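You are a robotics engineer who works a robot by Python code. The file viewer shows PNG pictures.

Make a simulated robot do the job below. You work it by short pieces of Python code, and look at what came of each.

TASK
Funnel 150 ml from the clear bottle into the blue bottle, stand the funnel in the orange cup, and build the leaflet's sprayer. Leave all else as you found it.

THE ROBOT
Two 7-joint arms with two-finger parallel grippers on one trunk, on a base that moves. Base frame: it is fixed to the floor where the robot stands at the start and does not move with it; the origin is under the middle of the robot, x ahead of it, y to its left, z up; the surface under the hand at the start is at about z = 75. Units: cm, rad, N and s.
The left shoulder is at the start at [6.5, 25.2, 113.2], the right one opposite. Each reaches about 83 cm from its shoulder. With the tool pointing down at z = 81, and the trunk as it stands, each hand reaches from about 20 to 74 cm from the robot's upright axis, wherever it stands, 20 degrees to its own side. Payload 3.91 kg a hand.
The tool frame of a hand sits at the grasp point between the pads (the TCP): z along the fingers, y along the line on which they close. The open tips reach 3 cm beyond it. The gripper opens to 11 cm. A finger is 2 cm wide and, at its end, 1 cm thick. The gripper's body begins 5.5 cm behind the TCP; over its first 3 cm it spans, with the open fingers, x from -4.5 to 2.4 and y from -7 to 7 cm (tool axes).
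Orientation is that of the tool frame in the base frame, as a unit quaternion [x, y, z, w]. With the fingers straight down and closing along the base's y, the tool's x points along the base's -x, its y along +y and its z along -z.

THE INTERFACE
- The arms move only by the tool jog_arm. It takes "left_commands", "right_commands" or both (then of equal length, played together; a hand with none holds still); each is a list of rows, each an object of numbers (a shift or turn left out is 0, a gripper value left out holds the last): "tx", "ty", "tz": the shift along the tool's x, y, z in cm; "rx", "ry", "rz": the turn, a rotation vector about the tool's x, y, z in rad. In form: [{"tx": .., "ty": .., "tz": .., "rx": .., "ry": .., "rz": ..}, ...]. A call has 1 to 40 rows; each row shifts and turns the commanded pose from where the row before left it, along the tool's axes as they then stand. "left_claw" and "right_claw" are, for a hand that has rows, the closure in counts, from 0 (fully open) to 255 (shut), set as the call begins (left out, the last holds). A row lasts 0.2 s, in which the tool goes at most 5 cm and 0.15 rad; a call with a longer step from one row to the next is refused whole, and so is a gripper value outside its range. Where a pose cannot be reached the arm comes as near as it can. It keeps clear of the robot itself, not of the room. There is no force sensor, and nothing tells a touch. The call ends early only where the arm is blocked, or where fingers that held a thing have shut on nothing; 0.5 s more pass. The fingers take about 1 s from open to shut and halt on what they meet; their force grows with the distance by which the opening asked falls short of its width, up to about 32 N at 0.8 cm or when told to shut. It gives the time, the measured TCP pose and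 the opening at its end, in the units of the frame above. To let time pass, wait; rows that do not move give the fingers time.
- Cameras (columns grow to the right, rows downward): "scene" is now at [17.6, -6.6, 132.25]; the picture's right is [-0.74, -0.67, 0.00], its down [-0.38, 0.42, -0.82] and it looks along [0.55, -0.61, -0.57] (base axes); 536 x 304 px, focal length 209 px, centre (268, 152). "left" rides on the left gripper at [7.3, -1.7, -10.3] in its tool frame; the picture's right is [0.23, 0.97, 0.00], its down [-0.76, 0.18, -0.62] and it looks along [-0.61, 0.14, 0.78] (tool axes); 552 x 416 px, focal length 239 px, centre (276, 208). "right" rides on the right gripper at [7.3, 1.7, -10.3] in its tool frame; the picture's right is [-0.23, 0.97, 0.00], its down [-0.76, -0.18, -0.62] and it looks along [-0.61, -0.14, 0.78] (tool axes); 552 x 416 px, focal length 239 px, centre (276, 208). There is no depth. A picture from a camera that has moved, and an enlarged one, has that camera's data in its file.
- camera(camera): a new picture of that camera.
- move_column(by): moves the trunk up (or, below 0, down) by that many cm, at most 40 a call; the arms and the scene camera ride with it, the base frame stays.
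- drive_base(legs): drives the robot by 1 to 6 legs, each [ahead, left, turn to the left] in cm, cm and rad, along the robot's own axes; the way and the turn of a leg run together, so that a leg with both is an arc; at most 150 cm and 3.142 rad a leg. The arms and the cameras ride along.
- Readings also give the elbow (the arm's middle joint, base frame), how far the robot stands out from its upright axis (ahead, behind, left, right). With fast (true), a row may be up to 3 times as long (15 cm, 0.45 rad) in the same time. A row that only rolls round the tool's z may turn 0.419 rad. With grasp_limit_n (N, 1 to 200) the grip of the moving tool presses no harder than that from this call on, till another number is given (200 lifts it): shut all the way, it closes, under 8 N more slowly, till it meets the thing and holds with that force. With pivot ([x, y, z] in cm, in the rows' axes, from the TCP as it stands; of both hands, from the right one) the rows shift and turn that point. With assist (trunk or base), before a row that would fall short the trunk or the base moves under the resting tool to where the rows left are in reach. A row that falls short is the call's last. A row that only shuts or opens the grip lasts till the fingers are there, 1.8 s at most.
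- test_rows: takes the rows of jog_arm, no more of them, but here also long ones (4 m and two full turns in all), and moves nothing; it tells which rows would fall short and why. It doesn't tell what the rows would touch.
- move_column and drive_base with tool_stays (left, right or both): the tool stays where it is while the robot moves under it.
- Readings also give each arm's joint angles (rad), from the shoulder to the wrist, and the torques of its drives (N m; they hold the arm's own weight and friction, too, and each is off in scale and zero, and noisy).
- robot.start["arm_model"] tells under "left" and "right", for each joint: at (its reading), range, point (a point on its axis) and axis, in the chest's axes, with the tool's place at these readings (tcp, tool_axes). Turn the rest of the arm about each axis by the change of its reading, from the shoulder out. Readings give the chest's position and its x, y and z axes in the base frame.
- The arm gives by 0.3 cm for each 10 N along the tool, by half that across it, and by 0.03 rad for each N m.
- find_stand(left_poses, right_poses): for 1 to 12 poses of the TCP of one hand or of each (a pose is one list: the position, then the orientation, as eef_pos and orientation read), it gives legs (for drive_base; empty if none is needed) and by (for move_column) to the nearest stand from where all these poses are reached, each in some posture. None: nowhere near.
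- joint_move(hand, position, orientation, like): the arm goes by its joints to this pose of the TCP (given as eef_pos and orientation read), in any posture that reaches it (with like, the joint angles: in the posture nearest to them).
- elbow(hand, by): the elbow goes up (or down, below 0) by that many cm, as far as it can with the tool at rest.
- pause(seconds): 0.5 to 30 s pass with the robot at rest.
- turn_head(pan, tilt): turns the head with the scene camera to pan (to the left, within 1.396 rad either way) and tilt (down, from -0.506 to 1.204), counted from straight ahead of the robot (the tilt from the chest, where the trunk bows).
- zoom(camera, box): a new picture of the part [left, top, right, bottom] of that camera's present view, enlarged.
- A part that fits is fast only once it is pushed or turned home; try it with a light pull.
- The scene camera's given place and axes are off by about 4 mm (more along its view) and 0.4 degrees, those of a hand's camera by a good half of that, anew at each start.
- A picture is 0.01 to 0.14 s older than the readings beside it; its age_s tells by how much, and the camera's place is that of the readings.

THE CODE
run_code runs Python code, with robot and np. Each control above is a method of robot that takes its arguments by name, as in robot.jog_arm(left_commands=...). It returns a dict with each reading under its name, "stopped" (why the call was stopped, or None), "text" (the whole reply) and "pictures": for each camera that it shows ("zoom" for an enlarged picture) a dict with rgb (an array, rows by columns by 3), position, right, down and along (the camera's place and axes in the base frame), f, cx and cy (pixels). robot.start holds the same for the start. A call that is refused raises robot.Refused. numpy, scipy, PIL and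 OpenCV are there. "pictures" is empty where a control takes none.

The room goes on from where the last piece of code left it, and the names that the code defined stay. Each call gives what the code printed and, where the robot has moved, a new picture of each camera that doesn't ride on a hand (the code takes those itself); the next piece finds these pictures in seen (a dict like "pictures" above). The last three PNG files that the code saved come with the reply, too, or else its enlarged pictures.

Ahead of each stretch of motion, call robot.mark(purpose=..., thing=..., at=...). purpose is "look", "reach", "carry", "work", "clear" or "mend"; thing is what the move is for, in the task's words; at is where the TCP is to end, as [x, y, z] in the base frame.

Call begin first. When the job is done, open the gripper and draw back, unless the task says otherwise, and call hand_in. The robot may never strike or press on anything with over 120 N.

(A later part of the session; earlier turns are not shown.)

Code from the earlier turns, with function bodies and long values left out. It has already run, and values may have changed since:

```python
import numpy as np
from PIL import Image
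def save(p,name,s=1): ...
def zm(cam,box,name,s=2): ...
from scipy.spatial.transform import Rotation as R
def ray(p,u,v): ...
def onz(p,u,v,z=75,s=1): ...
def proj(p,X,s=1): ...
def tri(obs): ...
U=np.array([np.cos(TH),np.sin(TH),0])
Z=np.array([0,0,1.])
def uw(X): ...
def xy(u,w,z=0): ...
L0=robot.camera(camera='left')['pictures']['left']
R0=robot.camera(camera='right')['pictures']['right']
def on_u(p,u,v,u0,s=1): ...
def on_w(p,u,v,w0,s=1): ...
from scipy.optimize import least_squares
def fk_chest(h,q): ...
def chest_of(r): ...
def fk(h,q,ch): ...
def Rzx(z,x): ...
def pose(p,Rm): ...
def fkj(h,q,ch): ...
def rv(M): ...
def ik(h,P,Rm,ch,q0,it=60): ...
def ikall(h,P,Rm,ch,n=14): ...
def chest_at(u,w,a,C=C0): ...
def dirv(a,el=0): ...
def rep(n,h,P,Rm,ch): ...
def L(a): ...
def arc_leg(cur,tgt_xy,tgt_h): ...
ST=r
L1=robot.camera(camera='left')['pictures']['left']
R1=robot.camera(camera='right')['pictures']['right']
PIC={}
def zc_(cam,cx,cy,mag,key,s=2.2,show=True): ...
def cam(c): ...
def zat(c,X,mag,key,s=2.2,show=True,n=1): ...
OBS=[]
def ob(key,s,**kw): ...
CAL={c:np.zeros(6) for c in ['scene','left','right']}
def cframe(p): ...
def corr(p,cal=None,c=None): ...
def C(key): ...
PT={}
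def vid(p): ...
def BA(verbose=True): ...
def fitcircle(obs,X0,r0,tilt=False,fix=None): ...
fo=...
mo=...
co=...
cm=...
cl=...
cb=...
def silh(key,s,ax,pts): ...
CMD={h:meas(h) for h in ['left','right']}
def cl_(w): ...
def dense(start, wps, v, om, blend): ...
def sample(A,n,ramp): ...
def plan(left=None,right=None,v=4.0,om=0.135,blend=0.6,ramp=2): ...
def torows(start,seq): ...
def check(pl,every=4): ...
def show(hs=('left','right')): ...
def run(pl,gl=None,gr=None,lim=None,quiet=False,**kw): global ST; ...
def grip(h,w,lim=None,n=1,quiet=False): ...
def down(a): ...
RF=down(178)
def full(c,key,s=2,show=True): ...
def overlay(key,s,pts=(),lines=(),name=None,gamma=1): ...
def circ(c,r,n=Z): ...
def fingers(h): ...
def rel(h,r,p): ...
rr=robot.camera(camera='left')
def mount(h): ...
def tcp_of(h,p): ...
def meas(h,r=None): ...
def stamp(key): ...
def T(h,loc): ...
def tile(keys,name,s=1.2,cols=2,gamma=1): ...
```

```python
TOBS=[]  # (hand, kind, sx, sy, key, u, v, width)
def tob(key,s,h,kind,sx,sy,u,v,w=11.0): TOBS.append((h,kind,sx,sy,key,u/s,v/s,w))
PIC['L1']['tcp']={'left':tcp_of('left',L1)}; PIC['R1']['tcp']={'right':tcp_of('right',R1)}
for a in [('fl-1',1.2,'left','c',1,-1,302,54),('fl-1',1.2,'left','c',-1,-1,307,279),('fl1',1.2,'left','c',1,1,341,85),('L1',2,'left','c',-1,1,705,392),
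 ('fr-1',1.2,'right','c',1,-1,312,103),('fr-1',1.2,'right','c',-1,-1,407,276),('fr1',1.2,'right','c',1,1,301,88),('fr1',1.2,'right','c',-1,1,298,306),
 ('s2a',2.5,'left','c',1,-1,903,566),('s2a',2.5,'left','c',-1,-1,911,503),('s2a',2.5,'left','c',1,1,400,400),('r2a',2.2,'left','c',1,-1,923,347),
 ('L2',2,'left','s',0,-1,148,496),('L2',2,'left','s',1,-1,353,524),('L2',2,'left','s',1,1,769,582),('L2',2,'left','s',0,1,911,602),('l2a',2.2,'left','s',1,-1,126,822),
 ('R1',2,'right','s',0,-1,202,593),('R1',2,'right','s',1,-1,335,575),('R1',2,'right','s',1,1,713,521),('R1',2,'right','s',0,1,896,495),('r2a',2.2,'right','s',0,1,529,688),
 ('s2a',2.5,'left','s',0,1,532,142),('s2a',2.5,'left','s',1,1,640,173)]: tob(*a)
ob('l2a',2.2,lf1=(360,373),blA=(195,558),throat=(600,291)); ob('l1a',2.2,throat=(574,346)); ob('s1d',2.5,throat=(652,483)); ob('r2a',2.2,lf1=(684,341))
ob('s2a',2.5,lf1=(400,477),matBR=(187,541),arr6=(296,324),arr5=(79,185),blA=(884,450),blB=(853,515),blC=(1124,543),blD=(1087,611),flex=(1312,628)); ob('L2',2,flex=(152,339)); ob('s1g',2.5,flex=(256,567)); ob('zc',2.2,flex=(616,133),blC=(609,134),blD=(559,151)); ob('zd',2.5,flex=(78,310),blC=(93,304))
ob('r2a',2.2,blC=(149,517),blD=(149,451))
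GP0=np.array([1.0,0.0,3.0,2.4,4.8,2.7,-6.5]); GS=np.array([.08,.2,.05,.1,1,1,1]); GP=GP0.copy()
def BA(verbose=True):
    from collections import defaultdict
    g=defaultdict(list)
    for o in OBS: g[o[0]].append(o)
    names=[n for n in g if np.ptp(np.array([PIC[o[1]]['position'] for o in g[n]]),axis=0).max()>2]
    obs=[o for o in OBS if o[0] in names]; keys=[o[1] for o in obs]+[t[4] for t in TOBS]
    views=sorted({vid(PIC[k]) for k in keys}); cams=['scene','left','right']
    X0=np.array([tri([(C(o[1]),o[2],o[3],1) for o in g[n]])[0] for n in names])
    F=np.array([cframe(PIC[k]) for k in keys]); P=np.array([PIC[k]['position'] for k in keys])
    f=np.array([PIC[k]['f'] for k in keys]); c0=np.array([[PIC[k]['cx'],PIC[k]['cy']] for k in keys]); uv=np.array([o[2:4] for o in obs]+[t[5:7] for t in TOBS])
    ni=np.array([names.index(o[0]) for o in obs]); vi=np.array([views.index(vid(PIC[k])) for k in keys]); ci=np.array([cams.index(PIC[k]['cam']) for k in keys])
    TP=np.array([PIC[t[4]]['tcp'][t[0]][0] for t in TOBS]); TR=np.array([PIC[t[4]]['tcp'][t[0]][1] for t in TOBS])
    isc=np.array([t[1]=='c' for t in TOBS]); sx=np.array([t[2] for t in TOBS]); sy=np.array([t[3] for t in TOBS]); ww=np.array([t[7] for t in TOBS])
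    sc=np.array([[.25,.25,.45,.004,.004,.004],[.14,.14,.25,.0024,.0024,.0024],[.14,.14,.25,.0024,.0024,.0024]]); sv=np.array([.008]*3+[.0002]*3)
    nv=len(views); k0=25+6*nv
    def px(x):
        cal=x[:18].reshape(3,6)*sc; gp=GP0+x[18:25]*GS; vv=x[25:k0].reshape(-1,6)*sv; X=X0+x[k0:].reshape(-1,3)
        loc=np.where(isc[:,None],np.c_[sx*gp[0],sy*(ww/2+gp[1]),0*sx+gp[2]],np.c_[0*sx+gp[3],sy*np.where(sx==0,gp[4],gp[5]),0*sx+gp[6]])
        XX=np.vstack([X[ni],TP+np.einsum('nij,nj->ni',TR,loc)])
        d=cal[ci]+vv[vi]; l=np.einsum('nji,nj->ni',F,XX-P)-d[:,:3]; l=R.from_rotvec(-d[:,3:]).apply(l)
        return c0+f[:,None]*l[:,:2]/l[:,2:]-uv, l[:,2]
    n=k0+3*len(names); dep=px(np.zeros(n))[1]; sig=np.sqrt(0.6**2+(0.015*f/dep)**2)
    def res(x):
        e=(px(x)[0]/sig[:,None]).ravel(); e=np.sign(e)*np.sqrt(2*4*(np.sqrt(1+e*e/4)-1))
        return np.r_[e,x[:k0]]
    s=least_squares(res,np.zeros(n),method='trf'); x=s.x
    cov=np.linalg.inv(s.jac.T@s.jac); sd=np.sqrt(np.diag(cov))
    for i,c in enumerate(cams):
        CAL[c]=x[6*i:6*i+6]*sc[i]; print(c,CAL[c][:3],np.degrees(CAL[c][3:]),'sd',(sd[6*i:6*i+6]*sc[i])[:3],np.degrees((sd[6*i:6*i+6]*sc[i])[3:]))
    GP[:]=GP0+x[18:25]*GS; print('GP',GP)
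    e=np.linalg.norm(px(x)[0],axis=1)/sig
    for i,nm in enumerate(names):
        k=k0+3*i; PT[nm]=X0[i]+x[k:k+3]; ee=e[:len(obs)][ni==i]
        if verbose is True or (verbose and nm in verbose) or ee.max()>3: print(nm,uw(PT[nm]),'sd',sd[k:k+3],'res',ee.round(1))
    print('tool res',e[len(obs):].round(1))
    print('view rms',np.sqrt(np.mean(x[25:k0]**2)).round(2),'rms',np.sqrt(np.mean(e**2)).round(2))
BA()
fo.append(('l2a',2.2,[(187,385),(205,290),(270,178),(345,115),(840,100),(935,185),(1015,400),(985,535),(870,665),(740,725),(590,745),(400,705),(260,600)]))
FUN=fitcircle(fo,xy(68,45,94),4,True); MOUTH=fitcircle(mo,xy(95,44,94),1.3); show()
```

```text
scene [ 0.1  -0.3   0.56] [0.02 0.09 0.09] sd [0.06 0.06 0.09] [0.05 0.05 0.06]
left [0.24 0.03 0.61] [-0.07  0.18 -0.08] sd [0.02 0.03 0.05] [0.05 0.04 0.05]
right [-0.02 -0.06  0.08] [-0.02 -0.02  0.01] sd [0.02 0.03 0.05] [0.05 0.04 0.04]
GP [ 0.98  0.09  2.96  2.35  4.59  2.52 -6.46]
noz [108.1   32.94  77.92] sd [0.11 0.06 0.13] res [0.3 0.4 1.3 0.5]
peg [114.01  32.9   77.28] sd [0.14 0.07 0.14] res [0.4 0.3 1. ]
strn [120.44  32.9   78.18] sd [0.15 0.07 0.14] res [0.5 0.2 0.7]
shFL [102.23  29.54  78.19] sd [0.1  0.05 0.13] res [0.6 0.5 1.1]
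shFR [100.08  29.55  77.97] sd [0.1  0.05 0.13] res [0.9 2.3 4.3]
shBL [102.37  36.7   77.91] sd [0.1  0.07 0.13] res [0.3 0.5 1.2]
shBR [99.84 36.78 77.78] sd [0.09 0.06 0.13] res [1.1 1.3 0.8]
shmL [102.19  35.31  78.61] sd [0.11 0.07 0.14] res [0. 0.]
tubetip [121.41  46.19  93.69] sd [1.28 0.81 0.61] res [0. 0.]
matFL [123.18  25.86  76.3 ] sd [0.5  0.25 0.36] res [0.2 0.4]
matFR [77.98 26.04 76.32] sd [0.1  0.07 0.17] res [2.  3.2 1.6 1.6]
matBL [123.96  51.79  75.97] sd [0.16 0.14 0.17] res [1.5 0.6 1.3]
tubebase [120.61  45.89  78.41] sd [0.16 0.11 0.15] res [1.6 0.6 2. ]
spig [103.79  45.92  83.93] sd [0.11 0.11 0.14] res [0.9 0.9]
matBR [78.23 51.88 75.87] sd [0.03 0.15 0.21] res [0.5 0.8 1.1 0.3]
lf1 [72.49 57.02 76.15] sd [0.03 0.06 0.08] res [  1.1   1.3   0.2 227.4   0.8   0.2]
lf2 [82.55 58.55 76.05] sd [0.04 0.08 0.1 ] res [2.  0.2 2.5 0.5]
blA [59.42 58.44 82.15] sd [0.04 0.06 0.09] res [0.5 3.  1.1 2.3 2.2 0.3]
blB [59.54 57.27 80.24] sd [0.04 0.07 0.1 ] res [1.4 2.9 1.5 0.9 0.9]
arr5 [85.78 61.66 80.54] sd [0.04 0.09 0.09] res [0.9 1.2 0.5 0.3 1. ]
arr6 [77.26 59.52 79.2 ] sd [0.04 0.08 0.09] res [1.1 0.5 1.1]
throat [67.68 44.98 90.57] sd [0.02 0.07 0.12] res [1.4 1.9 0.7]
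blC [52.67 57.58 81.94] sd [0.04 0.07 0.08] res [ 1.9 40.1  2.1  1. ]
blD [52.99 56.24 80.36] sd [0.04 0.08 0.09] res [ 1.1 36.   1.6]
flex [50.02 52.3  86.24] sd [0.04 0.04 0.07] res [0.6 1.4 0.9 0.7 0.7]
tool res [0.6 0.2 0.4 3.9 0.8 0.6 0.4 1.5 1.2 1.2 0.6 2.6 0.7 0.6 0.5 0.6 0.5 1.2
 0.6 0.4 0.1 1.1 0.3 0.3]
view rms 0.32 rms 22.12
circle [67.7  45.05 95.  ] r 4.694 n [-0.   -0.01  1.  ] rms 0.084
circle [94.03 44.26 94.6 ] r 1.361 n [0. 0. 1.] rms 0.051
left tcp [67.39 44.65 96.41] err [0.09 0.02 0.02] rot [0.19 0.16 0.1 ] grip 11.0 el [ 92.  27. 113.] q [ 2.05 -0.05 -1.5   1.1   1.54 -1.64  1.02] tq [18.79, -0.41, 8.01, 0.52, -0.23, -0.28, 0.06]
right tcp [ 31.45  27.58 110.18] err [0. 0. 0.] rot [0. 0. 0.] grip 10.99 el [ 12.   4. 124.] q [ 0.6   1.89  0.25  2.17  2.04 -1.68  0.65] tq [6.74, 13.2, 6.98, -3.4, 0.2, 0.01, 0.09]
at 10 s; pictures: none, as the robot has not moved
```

```python
OBS[:]=[o for o in OBS if (o[0],o[1]) not in [('lf1','l2a'),('shFR','zf'),('matFR','zb'),('blA','zb'),('blB','zb')]]
ob('zc',2.2,blD=(609,134),blC=(559,151))
TOBS[:]=[t for t in TOBS if t[4]!='L1']
BA(['noz','matBR','throat'])
FUN=fitcircle(fo,xy(68,45,94),4,True); MOUTH=fitcircle(mo,xy(95,44,94),1.3)
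F=FUN[0]; G=np.array([F[0],F[1],96.3])
run(plan(left=[(G-U*0.08,RF)],ramp=1),gl=0,lim=7)
grip('left',0,lim=7)
```

```text
scene [ 0.06 -0.29  0.46] [0.03 0.08 0.06] sd [0.06 0.06 0.08] [0.05 0.05 0.06]
left [0.24 0.03 0.58] [-0.08  0.2  -0.11] sd [0.02 0.03 0.05] [0.04 0.04 0.05]
right [-0.01 -0.06  0.06] [-0.03 -0.05  0.  ] sd [0.02 0.03 0.05] [0.05 0.04 0.04]
GP [ 0.98  0.1   2.97  2.36  4.61  2.53 -6.47]
noz [108.21  32.91  77.85] sd [0.11 0.06 0.12] res [0.3 0.4 1.  0.5]
matBR [78.27 51.91 75.81] sd [0.03 0.15 0.2 ] res [0.5 0.8 1.  0.3]
throat [67.69 44.98 90.56] sd [0.02 0.07 0.12] res [1.  1.7 0.8]
blC [52.71 57.55 82.04] sd [0.04 0.06 0.08] res [1.  0.7 3.  1.7]
tool res [0.6 0.6 0.2 0.8 0.8 0.4 1.2 0.9 1.3 0.4 2.6 0.7 0.5 0.6 0.7 0.6 1.  0.6
 0.4 0.1 1.1 0.3 0.1]
view rms 0.33 rms 1.01
circle [67.71 45.04 95.01] r 4.705 n [-0.   -0.01  1.  ] rms 0.084
circle [94.09 44.23 94.6 ] r 1.362 n [0. 0. 1.] rms 0.051
NOTE ["left joints allow a turn about the tool's z of: [3.84, -1.92]"]
t 11.3 chest [ 68.37  -5.63 114.03]
left tcp [67.7  45.14 96.41] err [0.07 0.09 0.11] rot [ 0.02 -0.14 -0.06] grip 9.76 el [ 93.  27. 113.] q [ 2.05 -0.05 -1.49  1.09  1.54 -1.64  1.  ] tq [18.93, -1.07, 7.75, 0.36, -0.26, -0.25, -0.01]
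NOTE ["left joints allow a turn about the tool's z of: [3.84, -1.92]"]
t 12.0 chest [ 68.36  -5.63 114.03]
left tcp [67.7  45.14 96.45] err [0.07 0.09 0.15] rot [ 0.01 -0.17 -0.07] grip 8.66 el [ 93.  27. 114.] q [ 2.05 -0.05 -1.49  1.09  1.54 -1.64  1.  ] tq [19.04, -1.22, 7.81, 0.36, -0.2, -0.37, -0.08]
at 12 s; pictures: scene
```

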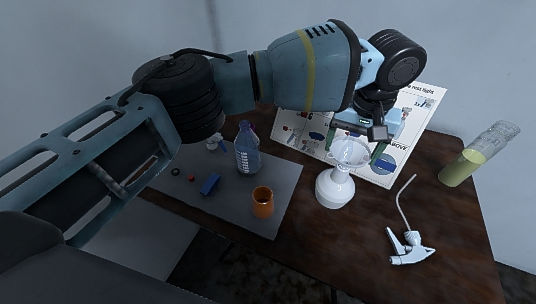

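```python
zat('left',F,2.2,'l3a',2.2,show=False,n=2); zat('scene',F,5,'s3a',2.5,show=False)
overlay('l3a',2.2,lines=fingers('left')+[circ(FUN[0],FUN[1],FUN[2])],pts=[PT['throat']])
overlay('s3a',2.5,lines=fingers('left')+[circ(FUN[0],FUN[1],FUN[2])],pts=[PT['throat']])
```

```text
at 12 s; pictures: l3a.png, s3a.png
```

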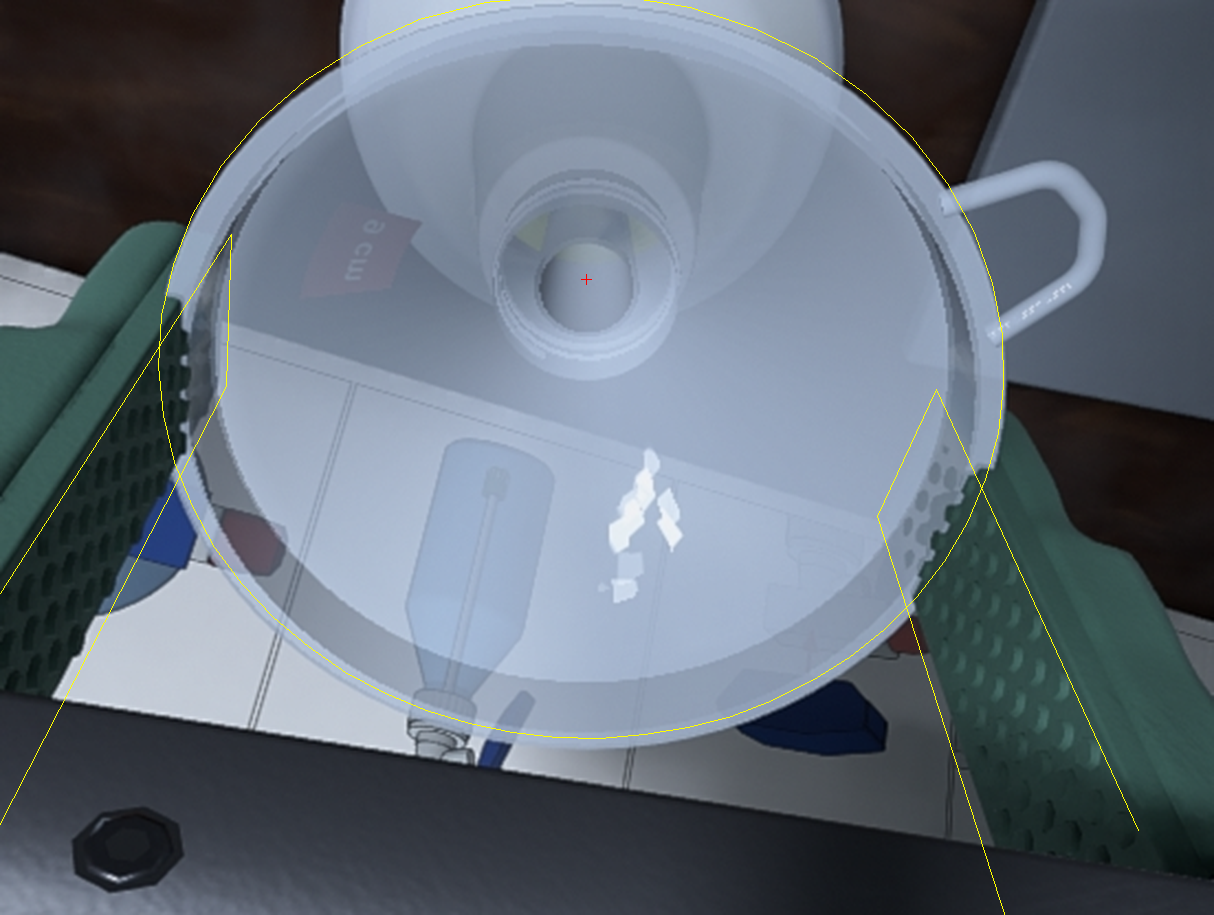

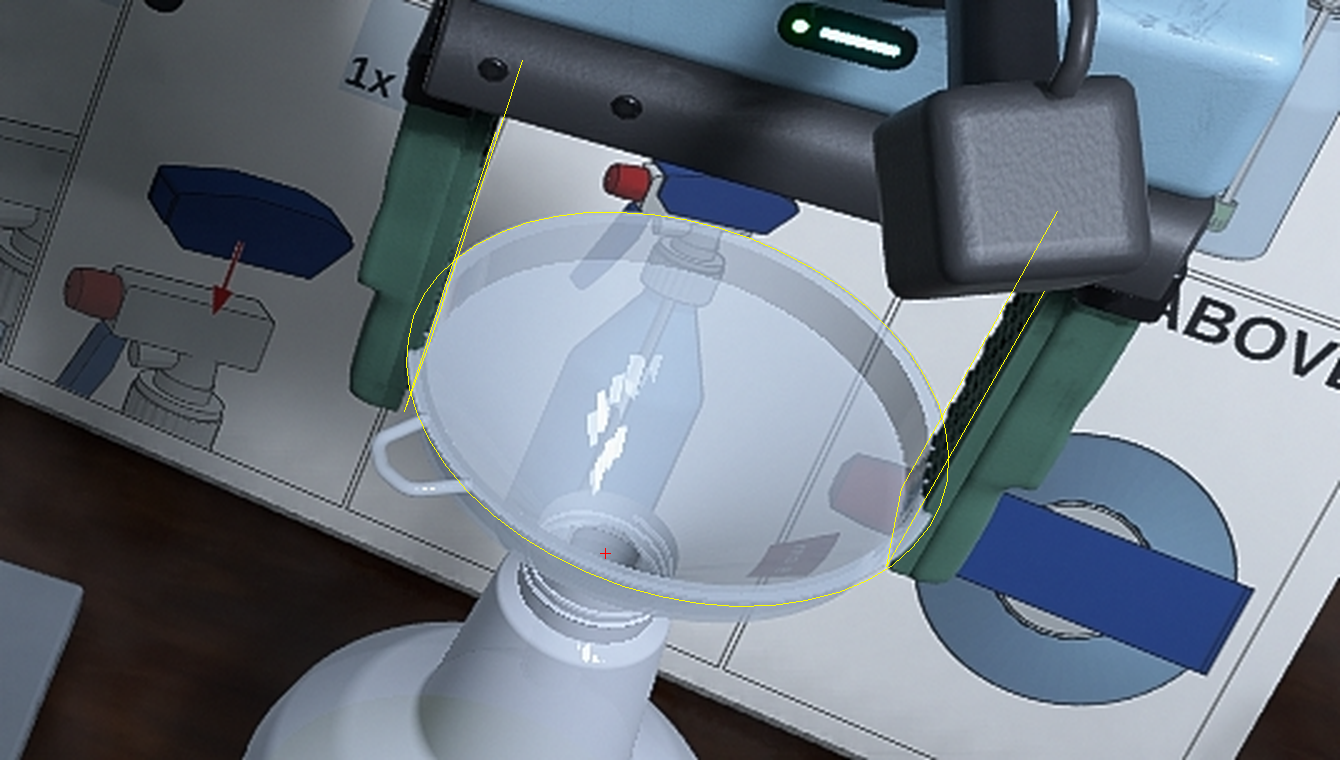

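```python
M=MOUTH[0]
def at(X,z): return np.array([X[0],X[1],z],float)
robot.mark(purpose='carry',thing='funnel',at=L(at(M,100.1)))
G=CMD['left'][0]
pl=plan(left=[(at(G,104),RF,2.5),(at(G,107.5),RF),(at(M,107.8),down(190))]); check(pl,3)
run(pl)
zat('scene',at(M,99),5,'s4a',2.5,n=2); zat('left',at(M,97),3,'l4a',2.2,n=2); zat('scene',xy(70,64,88),2.6,'s4b',2.6,n=2)
```

```text
left 13 rows
   2 tcp [ 67.6  45.  101.1] wr [ 68.  45. 120.] el [ 92.  27. 116.] [ 2.12 -0.07 -1.45  1.06  1.58 -1.71  0.99]
   5 tcp [ 71.1  44.9 107.5] wr [ 71.  45. 126.] el [ 95.  26. 119.] [ 2.21  0.01 -1.39  1.09  1.64 -1.8   0.99]
   8 tcp [ 82.5  44.6 107.7] wr [ 83.  45. 127.] el [105.  25. 118.] [ 2.19  0.31 -1.38  1.33  1.65 -1.83  1.02]
   11 tcp [ 93.1  44.3 107.8] wr [ 93.  44. 127.] el [112.  21. 118.] [ 2.19  0.55 -1.37  1.41  1.65 -1.86  0.94]
   12 tcp [ 94.1  44.2 107.8] wr [ 94.  44. 127.] el [112.  21. 118.] [ 2.19  0.57 -1.37  1.41  1.65 -1.86  0.93]
every row is in reach
NOTE ["left joints allow a turn about the tool's z of: [3.84, -2.094]"]
t 15.1 chest [ 68.31  -5.7  114.11]
left tcp [ 94.13  44.3  107.67] err [ 0.04  0.07 -0.13] rot [ 0.03  0.02 -0.24] grip 8.53 el [113.  20. 119.] q [ 2.23  0.58 -1.45  1.41  1.69 -1.81  0.92] tq [18.44, -1.85, 8.83, -0.59, -0.23, -0.37, -0.04]
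at 15 s; pictures: scene, s4a.png, l4a.png, s4b.png
```

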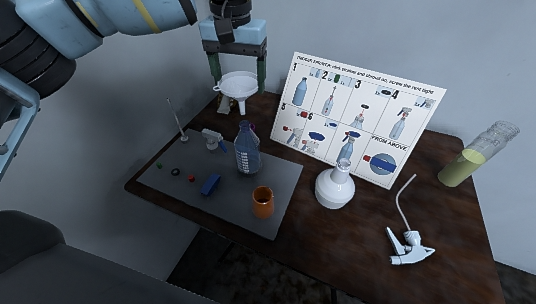

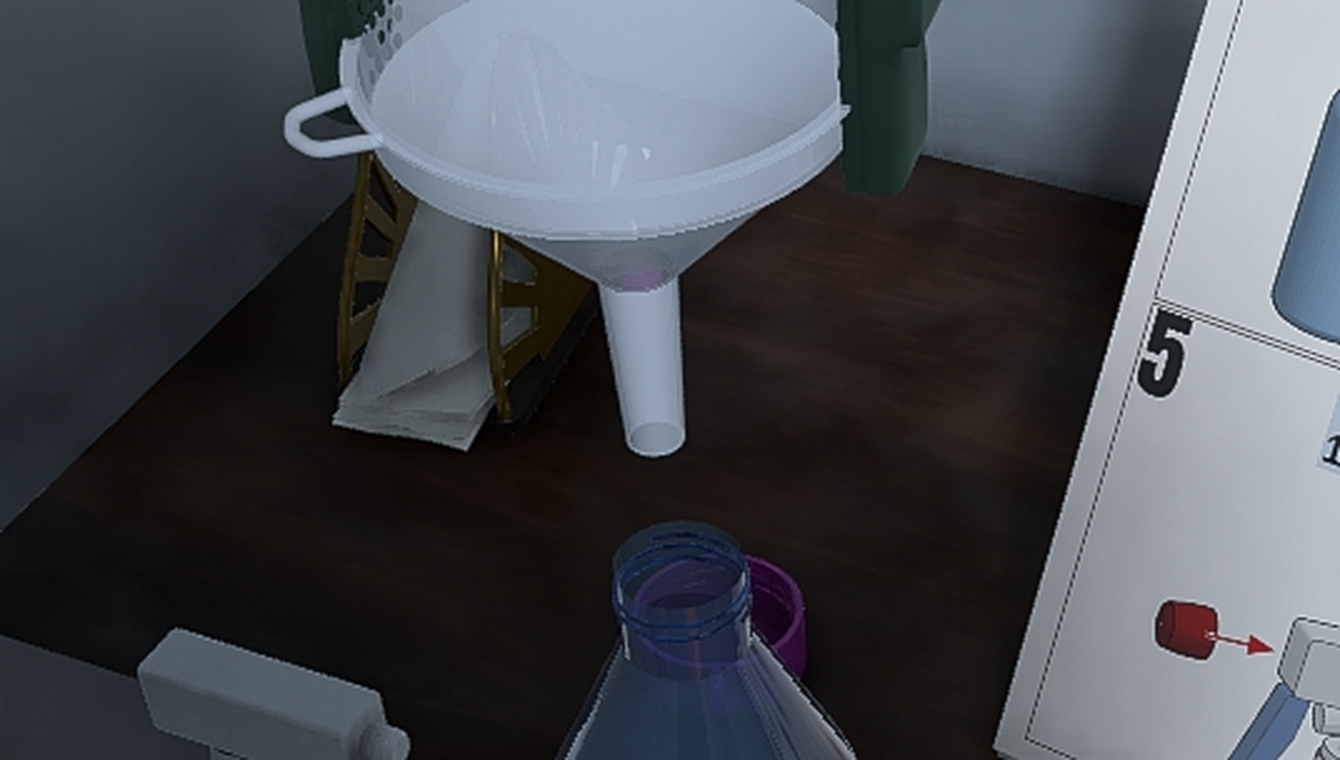

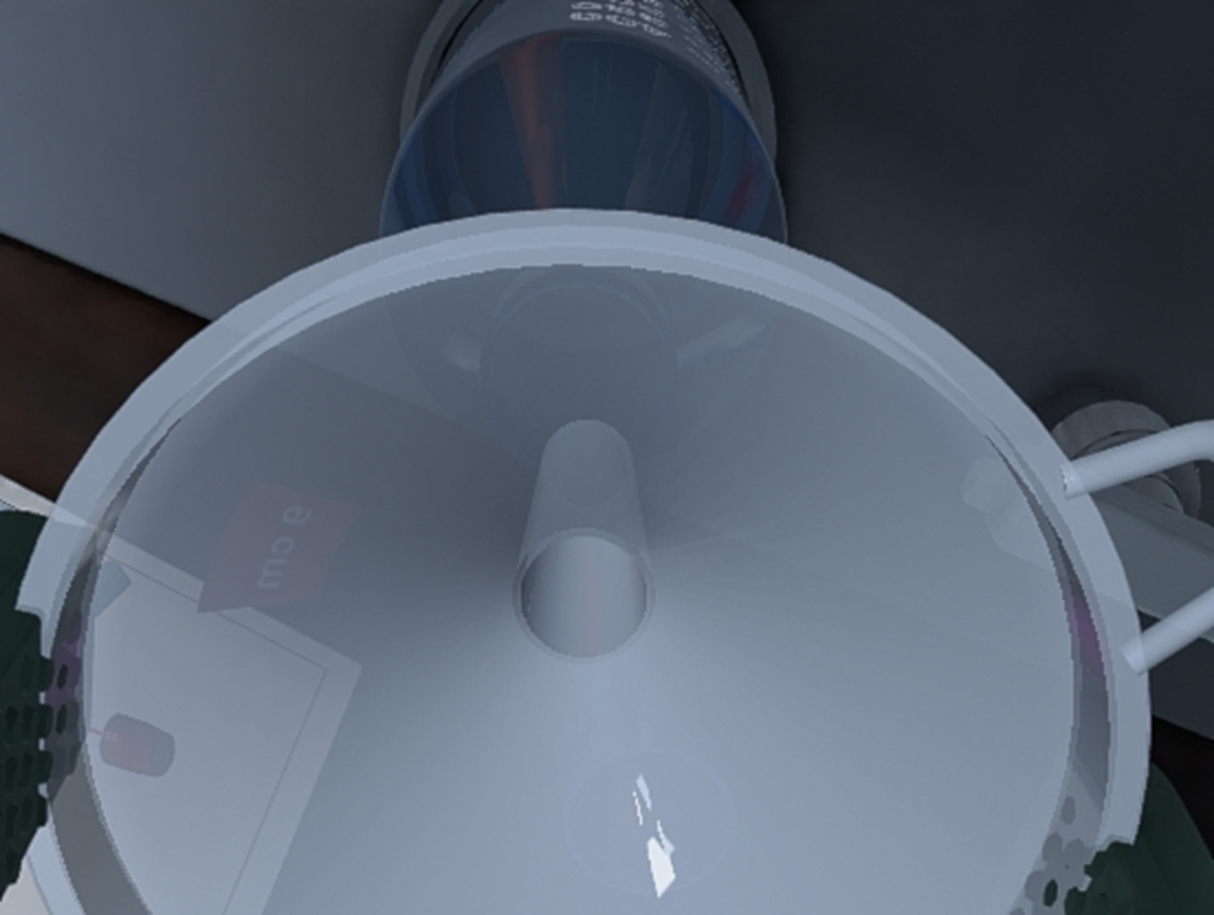

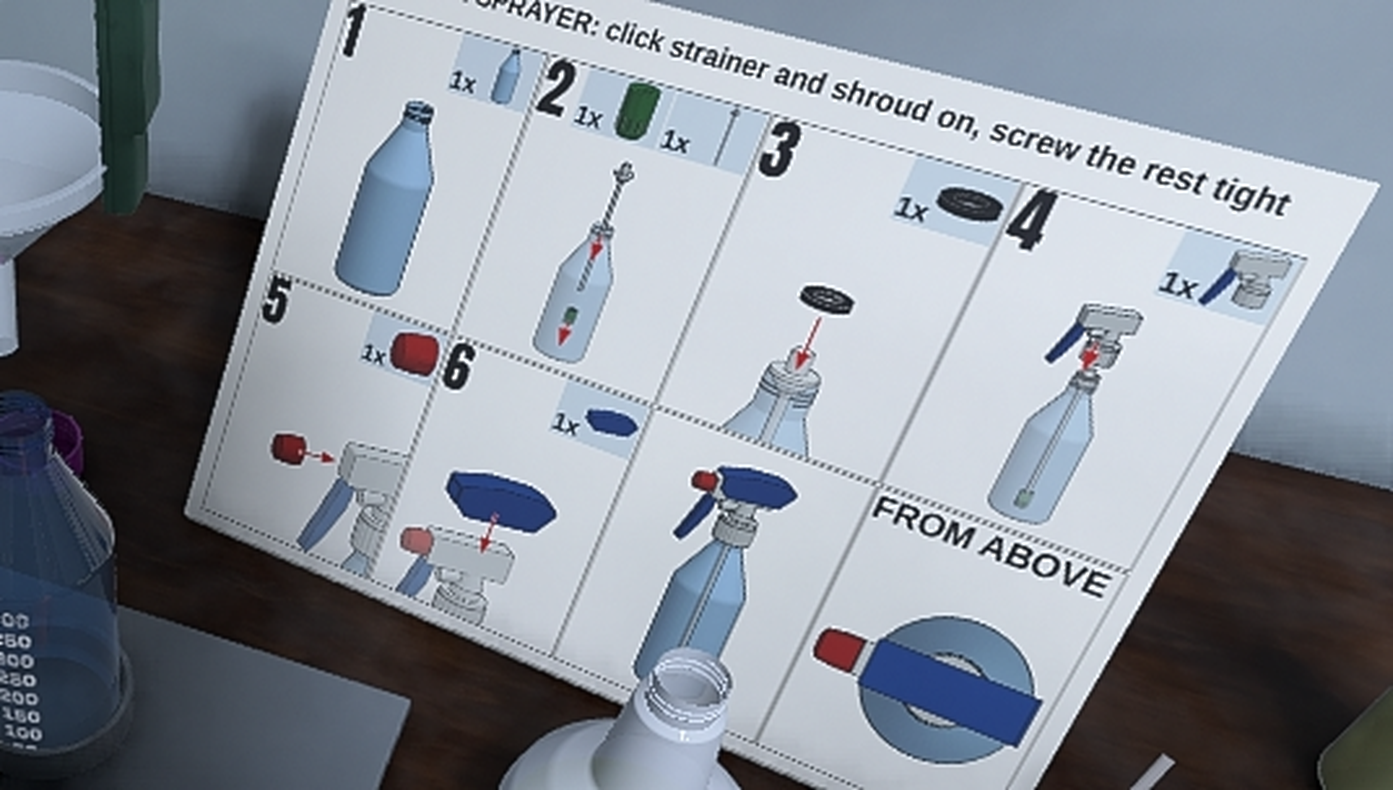

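```python
X,e=tri([(C('s4a'),655,439,2.5),(C('l4a'),587,461,2.2)]); print('tip',uw(X),e); FT=X
X,e=tri([(C('s4a'),638,270,2.5),(C('l4a'),584,596,2.2)]); print('throat',uw(X),e)
mo.append(('s4a',2.5,[(613,565),(630,536),(680,520),(727,534),(747,563),(683,608)]))
mo.append(('l4a',2.2,[(480,372),(578,280),(676,372),(510,305),(648,308)]))
MOUTH=fitcircle(mo,xy(95,44,94),1.3)
zc_('scene',335,95,6,'s4c',2.5); zc_('scene',385,115,6,'s4d',2.5); zc_('scene',325,138,6,'s4e',2.5)
zat('scene',xy(120.6,46,86),5,'s4f',2.5,n=3,show=False)
full('left','L4',show=False)
```

```text
tip [94.19 44.15 97.9 ] [0.08, 0.08]
throat [ 94.2   44.21 101.77] [0.06, 0.06]
circle [94.07 44.24 94.61] r 1.366 n [0. 0. 1.] rms 0.055
at 15 s; pictures: s4c.png, s4d.png, s4e.png
```

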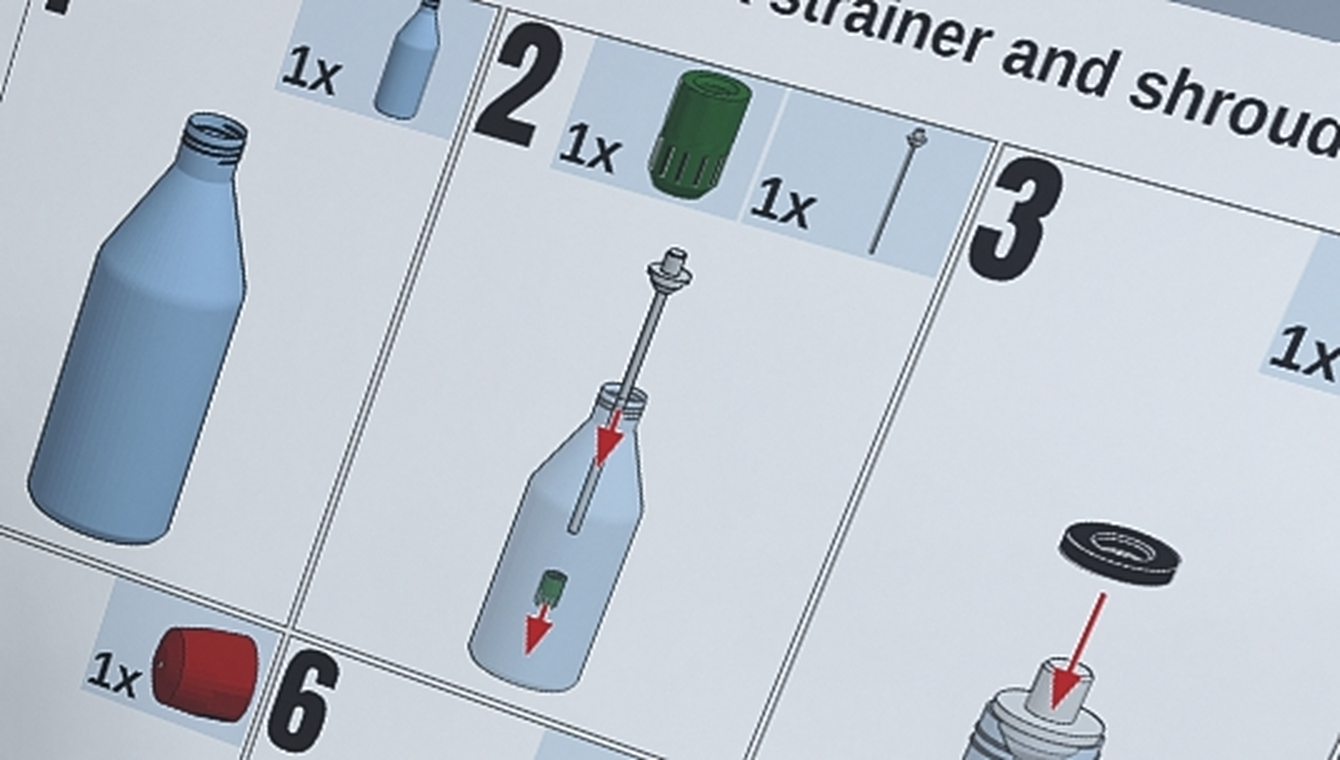

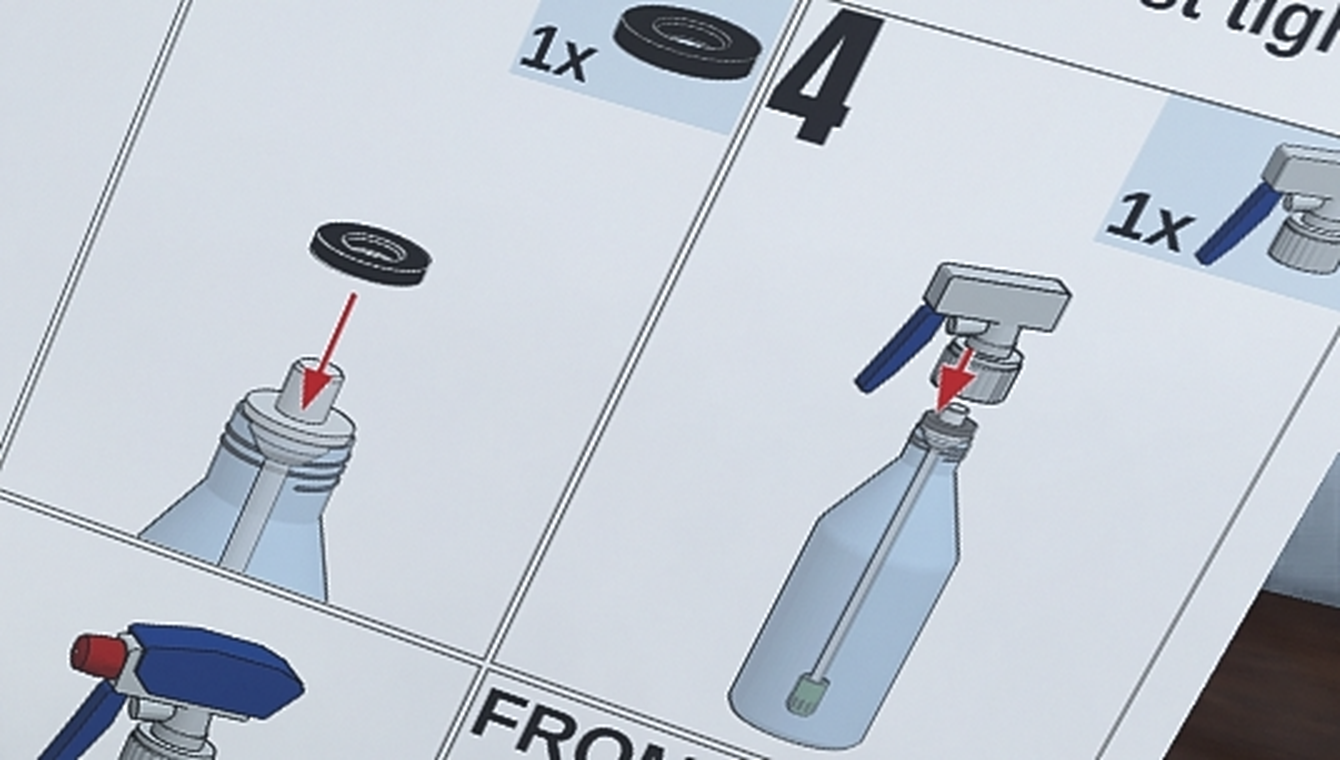

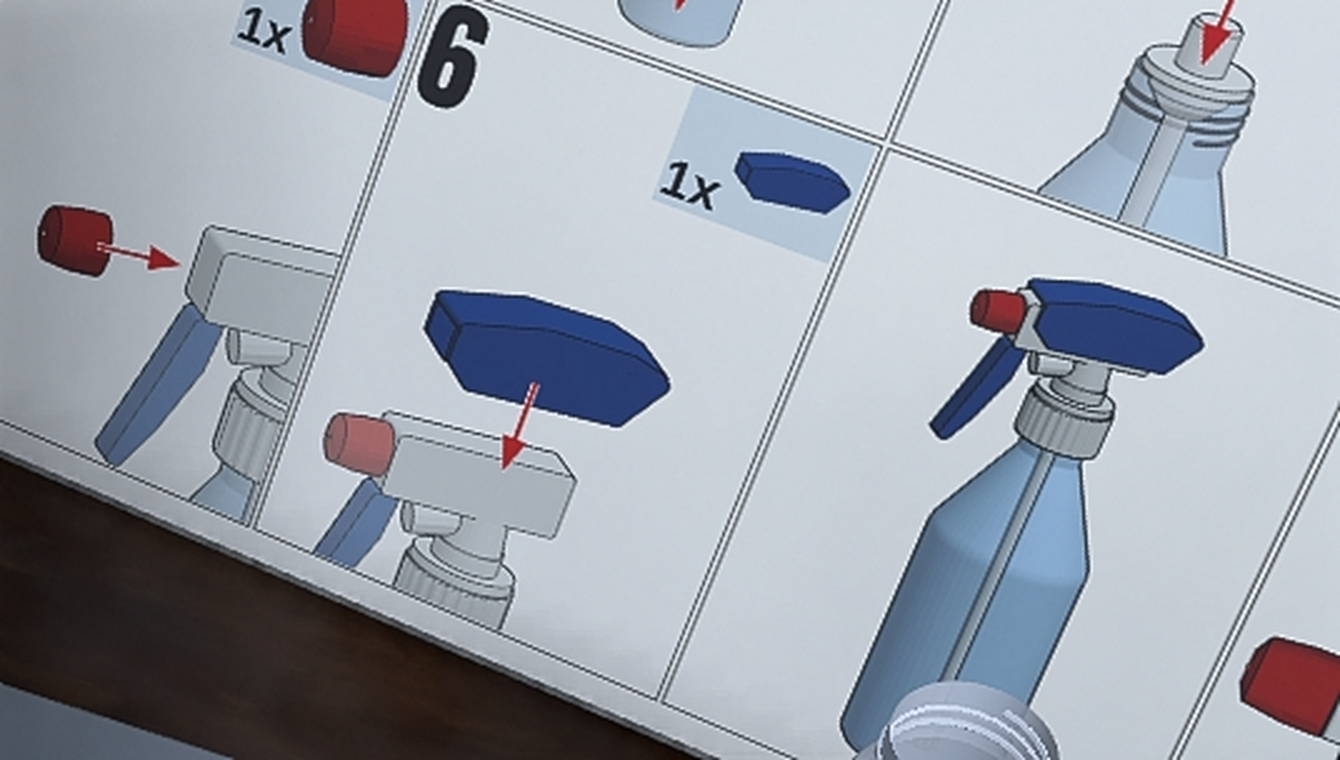

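```python
M=MOUTH[0]; RF2=down(190)
tgt=CMD['left'][0]+at(M-FT,0); tgt[2]=100.1
run(plan(left=[(tgt,RF2,2.2)]))
robot.mark(purpose='clear',thing='funnel',at=L(xy(107,44,108)))
grip('left',11)
zat('scene',at(M,96),5,'s5a',2.5,n=2); zat('left',at(M,97),2.2,'l5a',2.2,n=2)
CLM=fitcircle(cm,xy(35.5,66,96),2.5);CLL=fitcircle(cl,xy(35.5,66,88),2.8);CLB=fitcircle(cb,xy(35.5,66,75),2.9);CUP=fitcircle(co,xy(84,32,82),2.2)
```

```text
NOTE ["left joints allow a turn about the tool's z of: [3.84, -2.094]"]
t 16.7 chest [ 68.32  -5.69 114.07]
left tcp [ 94.11  44.47 100.14] err [0.14 0.14 0.04] rot [-0.07  0.04 -0.24] grip 8.53 el [113.  21. 116.] q [ 2.12  0.61 -1.5   1.49  1.62 -1.68  0.94] tq [18.17, -0.79, 9.12, 0.15, -0.19, -0.25, -0.01]
NOTE ["left joints allow a turn about the tool's z of: [3.84, -2.094]"]
t 17.2 chest [ 68.32  -5.69 114.07]
left tcp [ 94.1   44.46 100.14] err [0.13 0.13 0.04] rot [-0.08  0.03 -0.25] grip 11.0 el [113.  21. 116.] q [ 2.12  0.61 -1.5   1.49  1.62 -1.68  0.94] tq [18.11, -0.71, 8.95, -0.28, -0.19, -0.3, -0.02]
circle [35.43 64.7  97.27] r 2.395 n [0. 0. 1.] rms 0.098
circle [35.44 64.75 86.72] r 2.74 n [0. 0. 1.] rms 0.071
circle [35.44 64.65 75.52] r 2.692 n [0. 0. 1.] rms 0.044
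circle [84.11 32.86 83.58] r 2.26 n [0. 0. 1.] rms 0.057
at 17 s; pictures: scene, s5a.png, l5a.png
```

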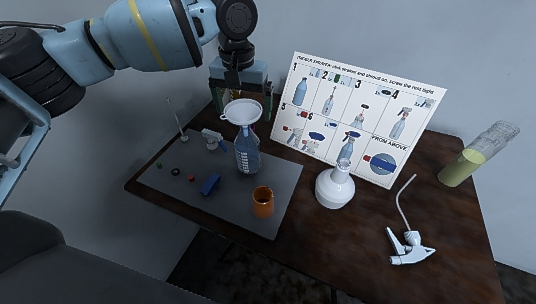

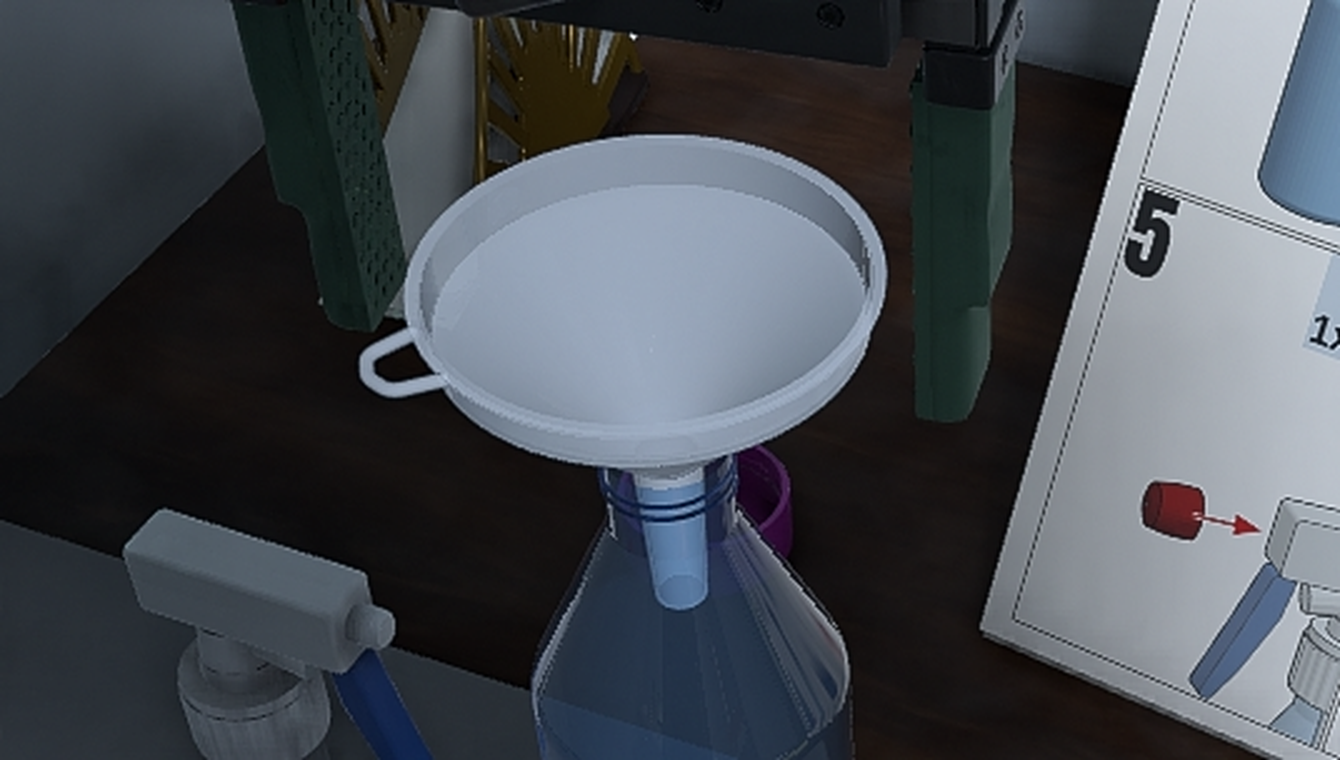

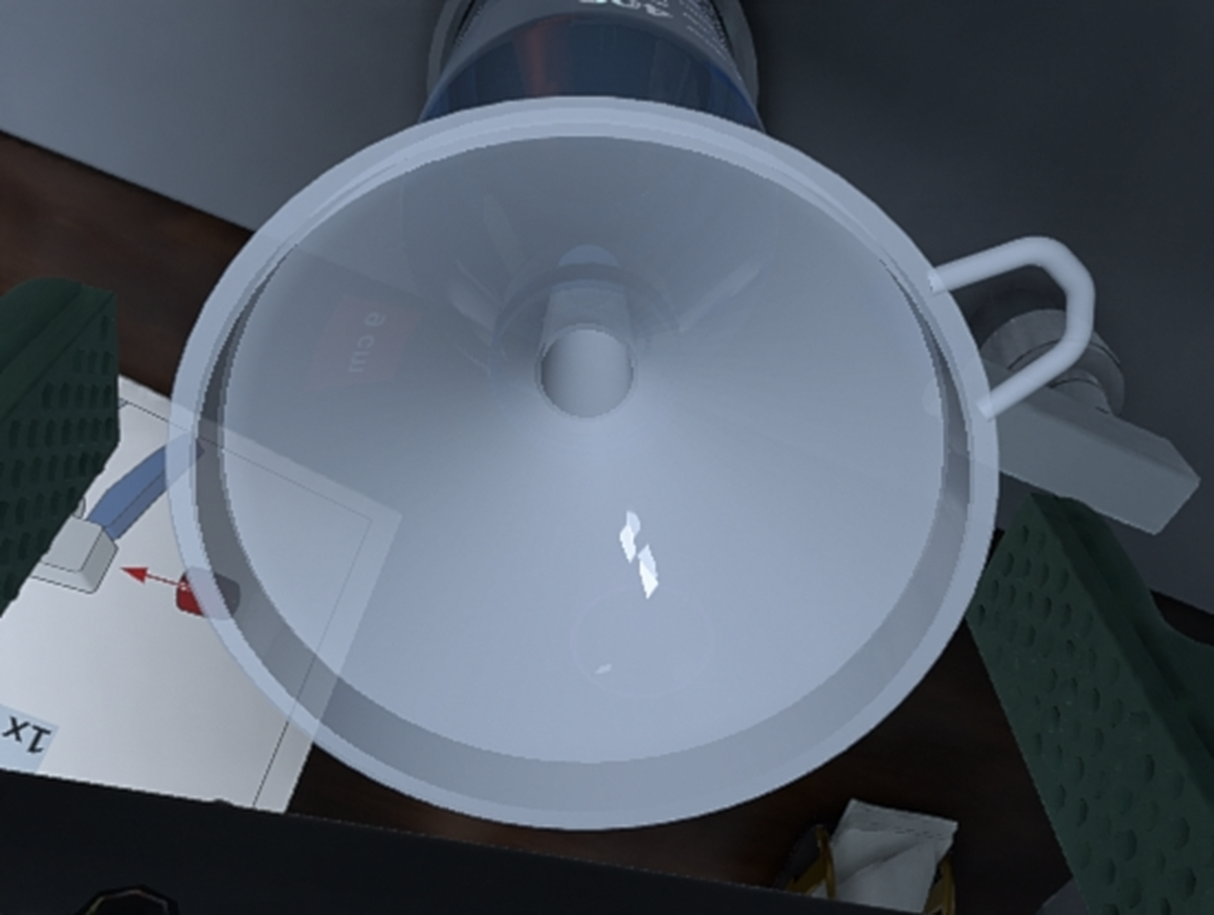

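```python
fo2=[('s5a',2.5,[(404,292),(440,208),(540,153),(670,134),(800,165),(886,268),(660,437)]),('l5a',2.2,[(166,470),(200,322),(300,187),(440,115),(580,95),(760,130),(900,240),(998,470),(950,630),(800,775),(580,830),(380,785),(230,660)])]
FUN2=fitcircle(fo2,at(M,98.7),4.6,True)
CB=(CLL[0]+CLB[0]+CLM[0])/3
def Rot(ax,deg): ax=np.array(ax,float); return R.from_rotvec(ax/np.linalg.norm(ax)*np.radians(deg)).as_matrix()
RG=Rzx(dirv(-3,-20),-Z); GZ=86.0
PG=at(CB,GZ)-RG[:,2]*0.8
AXT=RG.T@Z; MOT=RG.T@(at(CB,97.27)-PG)   # bottle axis and mouth centre in the tool frame
def pourpose(th,lip,A=138,spin=12):
    d=dirv(A); Rb=Rot(np.cross(Z,d),th)
    Rt=Rb@Rzx(dirv(A-90+spin,-20),-Z)
    ax=Rt@AXT; lo=-Z+ax*ax[2]
    lo=lo/np.linalg.norm(lo) if th>1 else d
    return lip-lo*2.25-Rt@MOT, Rt
LIP=at(FUN2[0],101.2)-dirv(138)*0.8
wp1=[(PG-dirv(-3)*13+Z*6,RG),(PG-dirv(-3)*7+Z*1.5,RG)]
wp2=[(PG,RG)]
wp3=[(PG+Z*6,RG),(xy(45,57,104),Rzx(dirv(8,-20),-Z)),(xy(66,55,106),pourpose(18,LIP,110)[1]),pourpose(50,LIP+Z*5-dirv(138)*4),pourpose(70,LIP+Z*1.2),pourpose(86,LIP)]
check(plan(right=wp1+wp2+wp3),2)
```

```text
circle [94.21 44.55 98.64] r 4.704 n [-0.02 -0.01  1.  ] rms 0.073
right 37 rows
   1 tcp [ 31.9  30.1 108.3] wr [ 32.  28. 127.] el [ 12.   4. 123.] [ 0.57  1.85  0.23  2.22  1.9  -1.56  0.7 ]
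   3 tcp [ 32.9  35.  104.5] wr [ 33.  28. 122.] el [ 12.   5. 122.] [ 0.47  1.81  0.2   2.29  1.57 -1.3   0.83]
   5 tcp [ 34.   40.  100.7] wr [ 34.  28. 116.] el [ 12.   7. 121.] [ 0.22  1.84  0.22  2.32  1.14 -1.02  1.1 ]
   7 tcp [35.  45.  96.9] wr [ 35.  30. 109.] el [ 14.  12. 121.] [-0.2   1.91  0.38  2.27  0.53 -0.89  1.57]
   9 tcp [35.9 50.  93. ] wr [ 37.  33. 101.] el [ 16.  18. 118.] [-0.63  2.03  0.58  2.12 -0.01 -0.97  2.02]
   11 tcp [35.9 55.9 88.8] wr [37. 38. 95.] el [ 20.  22. 116.] [-0.86  2.19  0.66  1.84 -0.15 -0.92  2.22]
   13 tcp [35.5 62.6 87.2] wr [36. 45. 94.] el [ 24.  26. 114.] [-0.96  2.33  0.71  1.53 -0.14 -0.76  2.3 ]
   15 tcp [36.3 63.3 92.8] wr [37. 45. 99.] el [ 23.  25. 118.] [-0.81  2.32  0.68  1.59 -0.01 -0.72  2.19]
   17 tcp [40.4 60.3 98.4] wr [ 40.  42. 105.] el [ 22.  23. 122.] [-0.62  2.3   0.64  1.8   0.09 -0.75  2.08]
   19 tcp [ 45.2  57.4 103.3] wr [ 43.  40. 110.] el [ 23.  22. 125.] [-0.47  2.32  0.63  1.95  0.2  -0.76  1.99]
   21 tcp [ 52.4  56.3 104.7] wr [ 48.  39. 111.] el [ 27.  24. 128.] [-0.45  2.46  0.65  1.97  0.24 -0.76  1.94]
   23 tcp [ 60.2  55.6 105.4] wr [ 54.  39. 112.] el [ 30.  26. 127.] [-0.53  2.56  0.81  1.93  0.34 -0.76  1.71]
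   25 tcp [ 67.5  55.  105.5] wr [ 60.  39. 113.] el [ 31.  29. 118.] [-0.89  2.57  1.3   1.84  0.46 -0.86  1.11]
   26 [ 70.67  55.01 104.68] no ik
   27 [ 73.81  55.02 103.79] no ik
   28 [ 76.96  55.02 102.9 ] no ik
   29 [ 80.09  55.02 102.02] no ik
   30 [ 82.83  54.9  101.27] no ik
   31 [ 84.31  54.37 100.97] no ik
   32 [ 85.05  53.62 100.95] no ik
   33 [ 85.54  53.08 101.2 ] no ik
   34 [ 85.67  52.94 101.94] no ik
   35 [ 85.68  52.93 102.61] no ik
   36 [ 85.68  52.93 102.83] no ik
right hand would fall short: row 27, 28, 29, 30, 31, 32, 33, 34, 35 (row 27: joint 2 at its end (1 is at the shoulder); short by 2.5 cm and 0.105 rad; another posture of the arm reaches the last pose; with assist the robot looks for a place from which the rows are in reach)
at 17 s; pictures: scene
```

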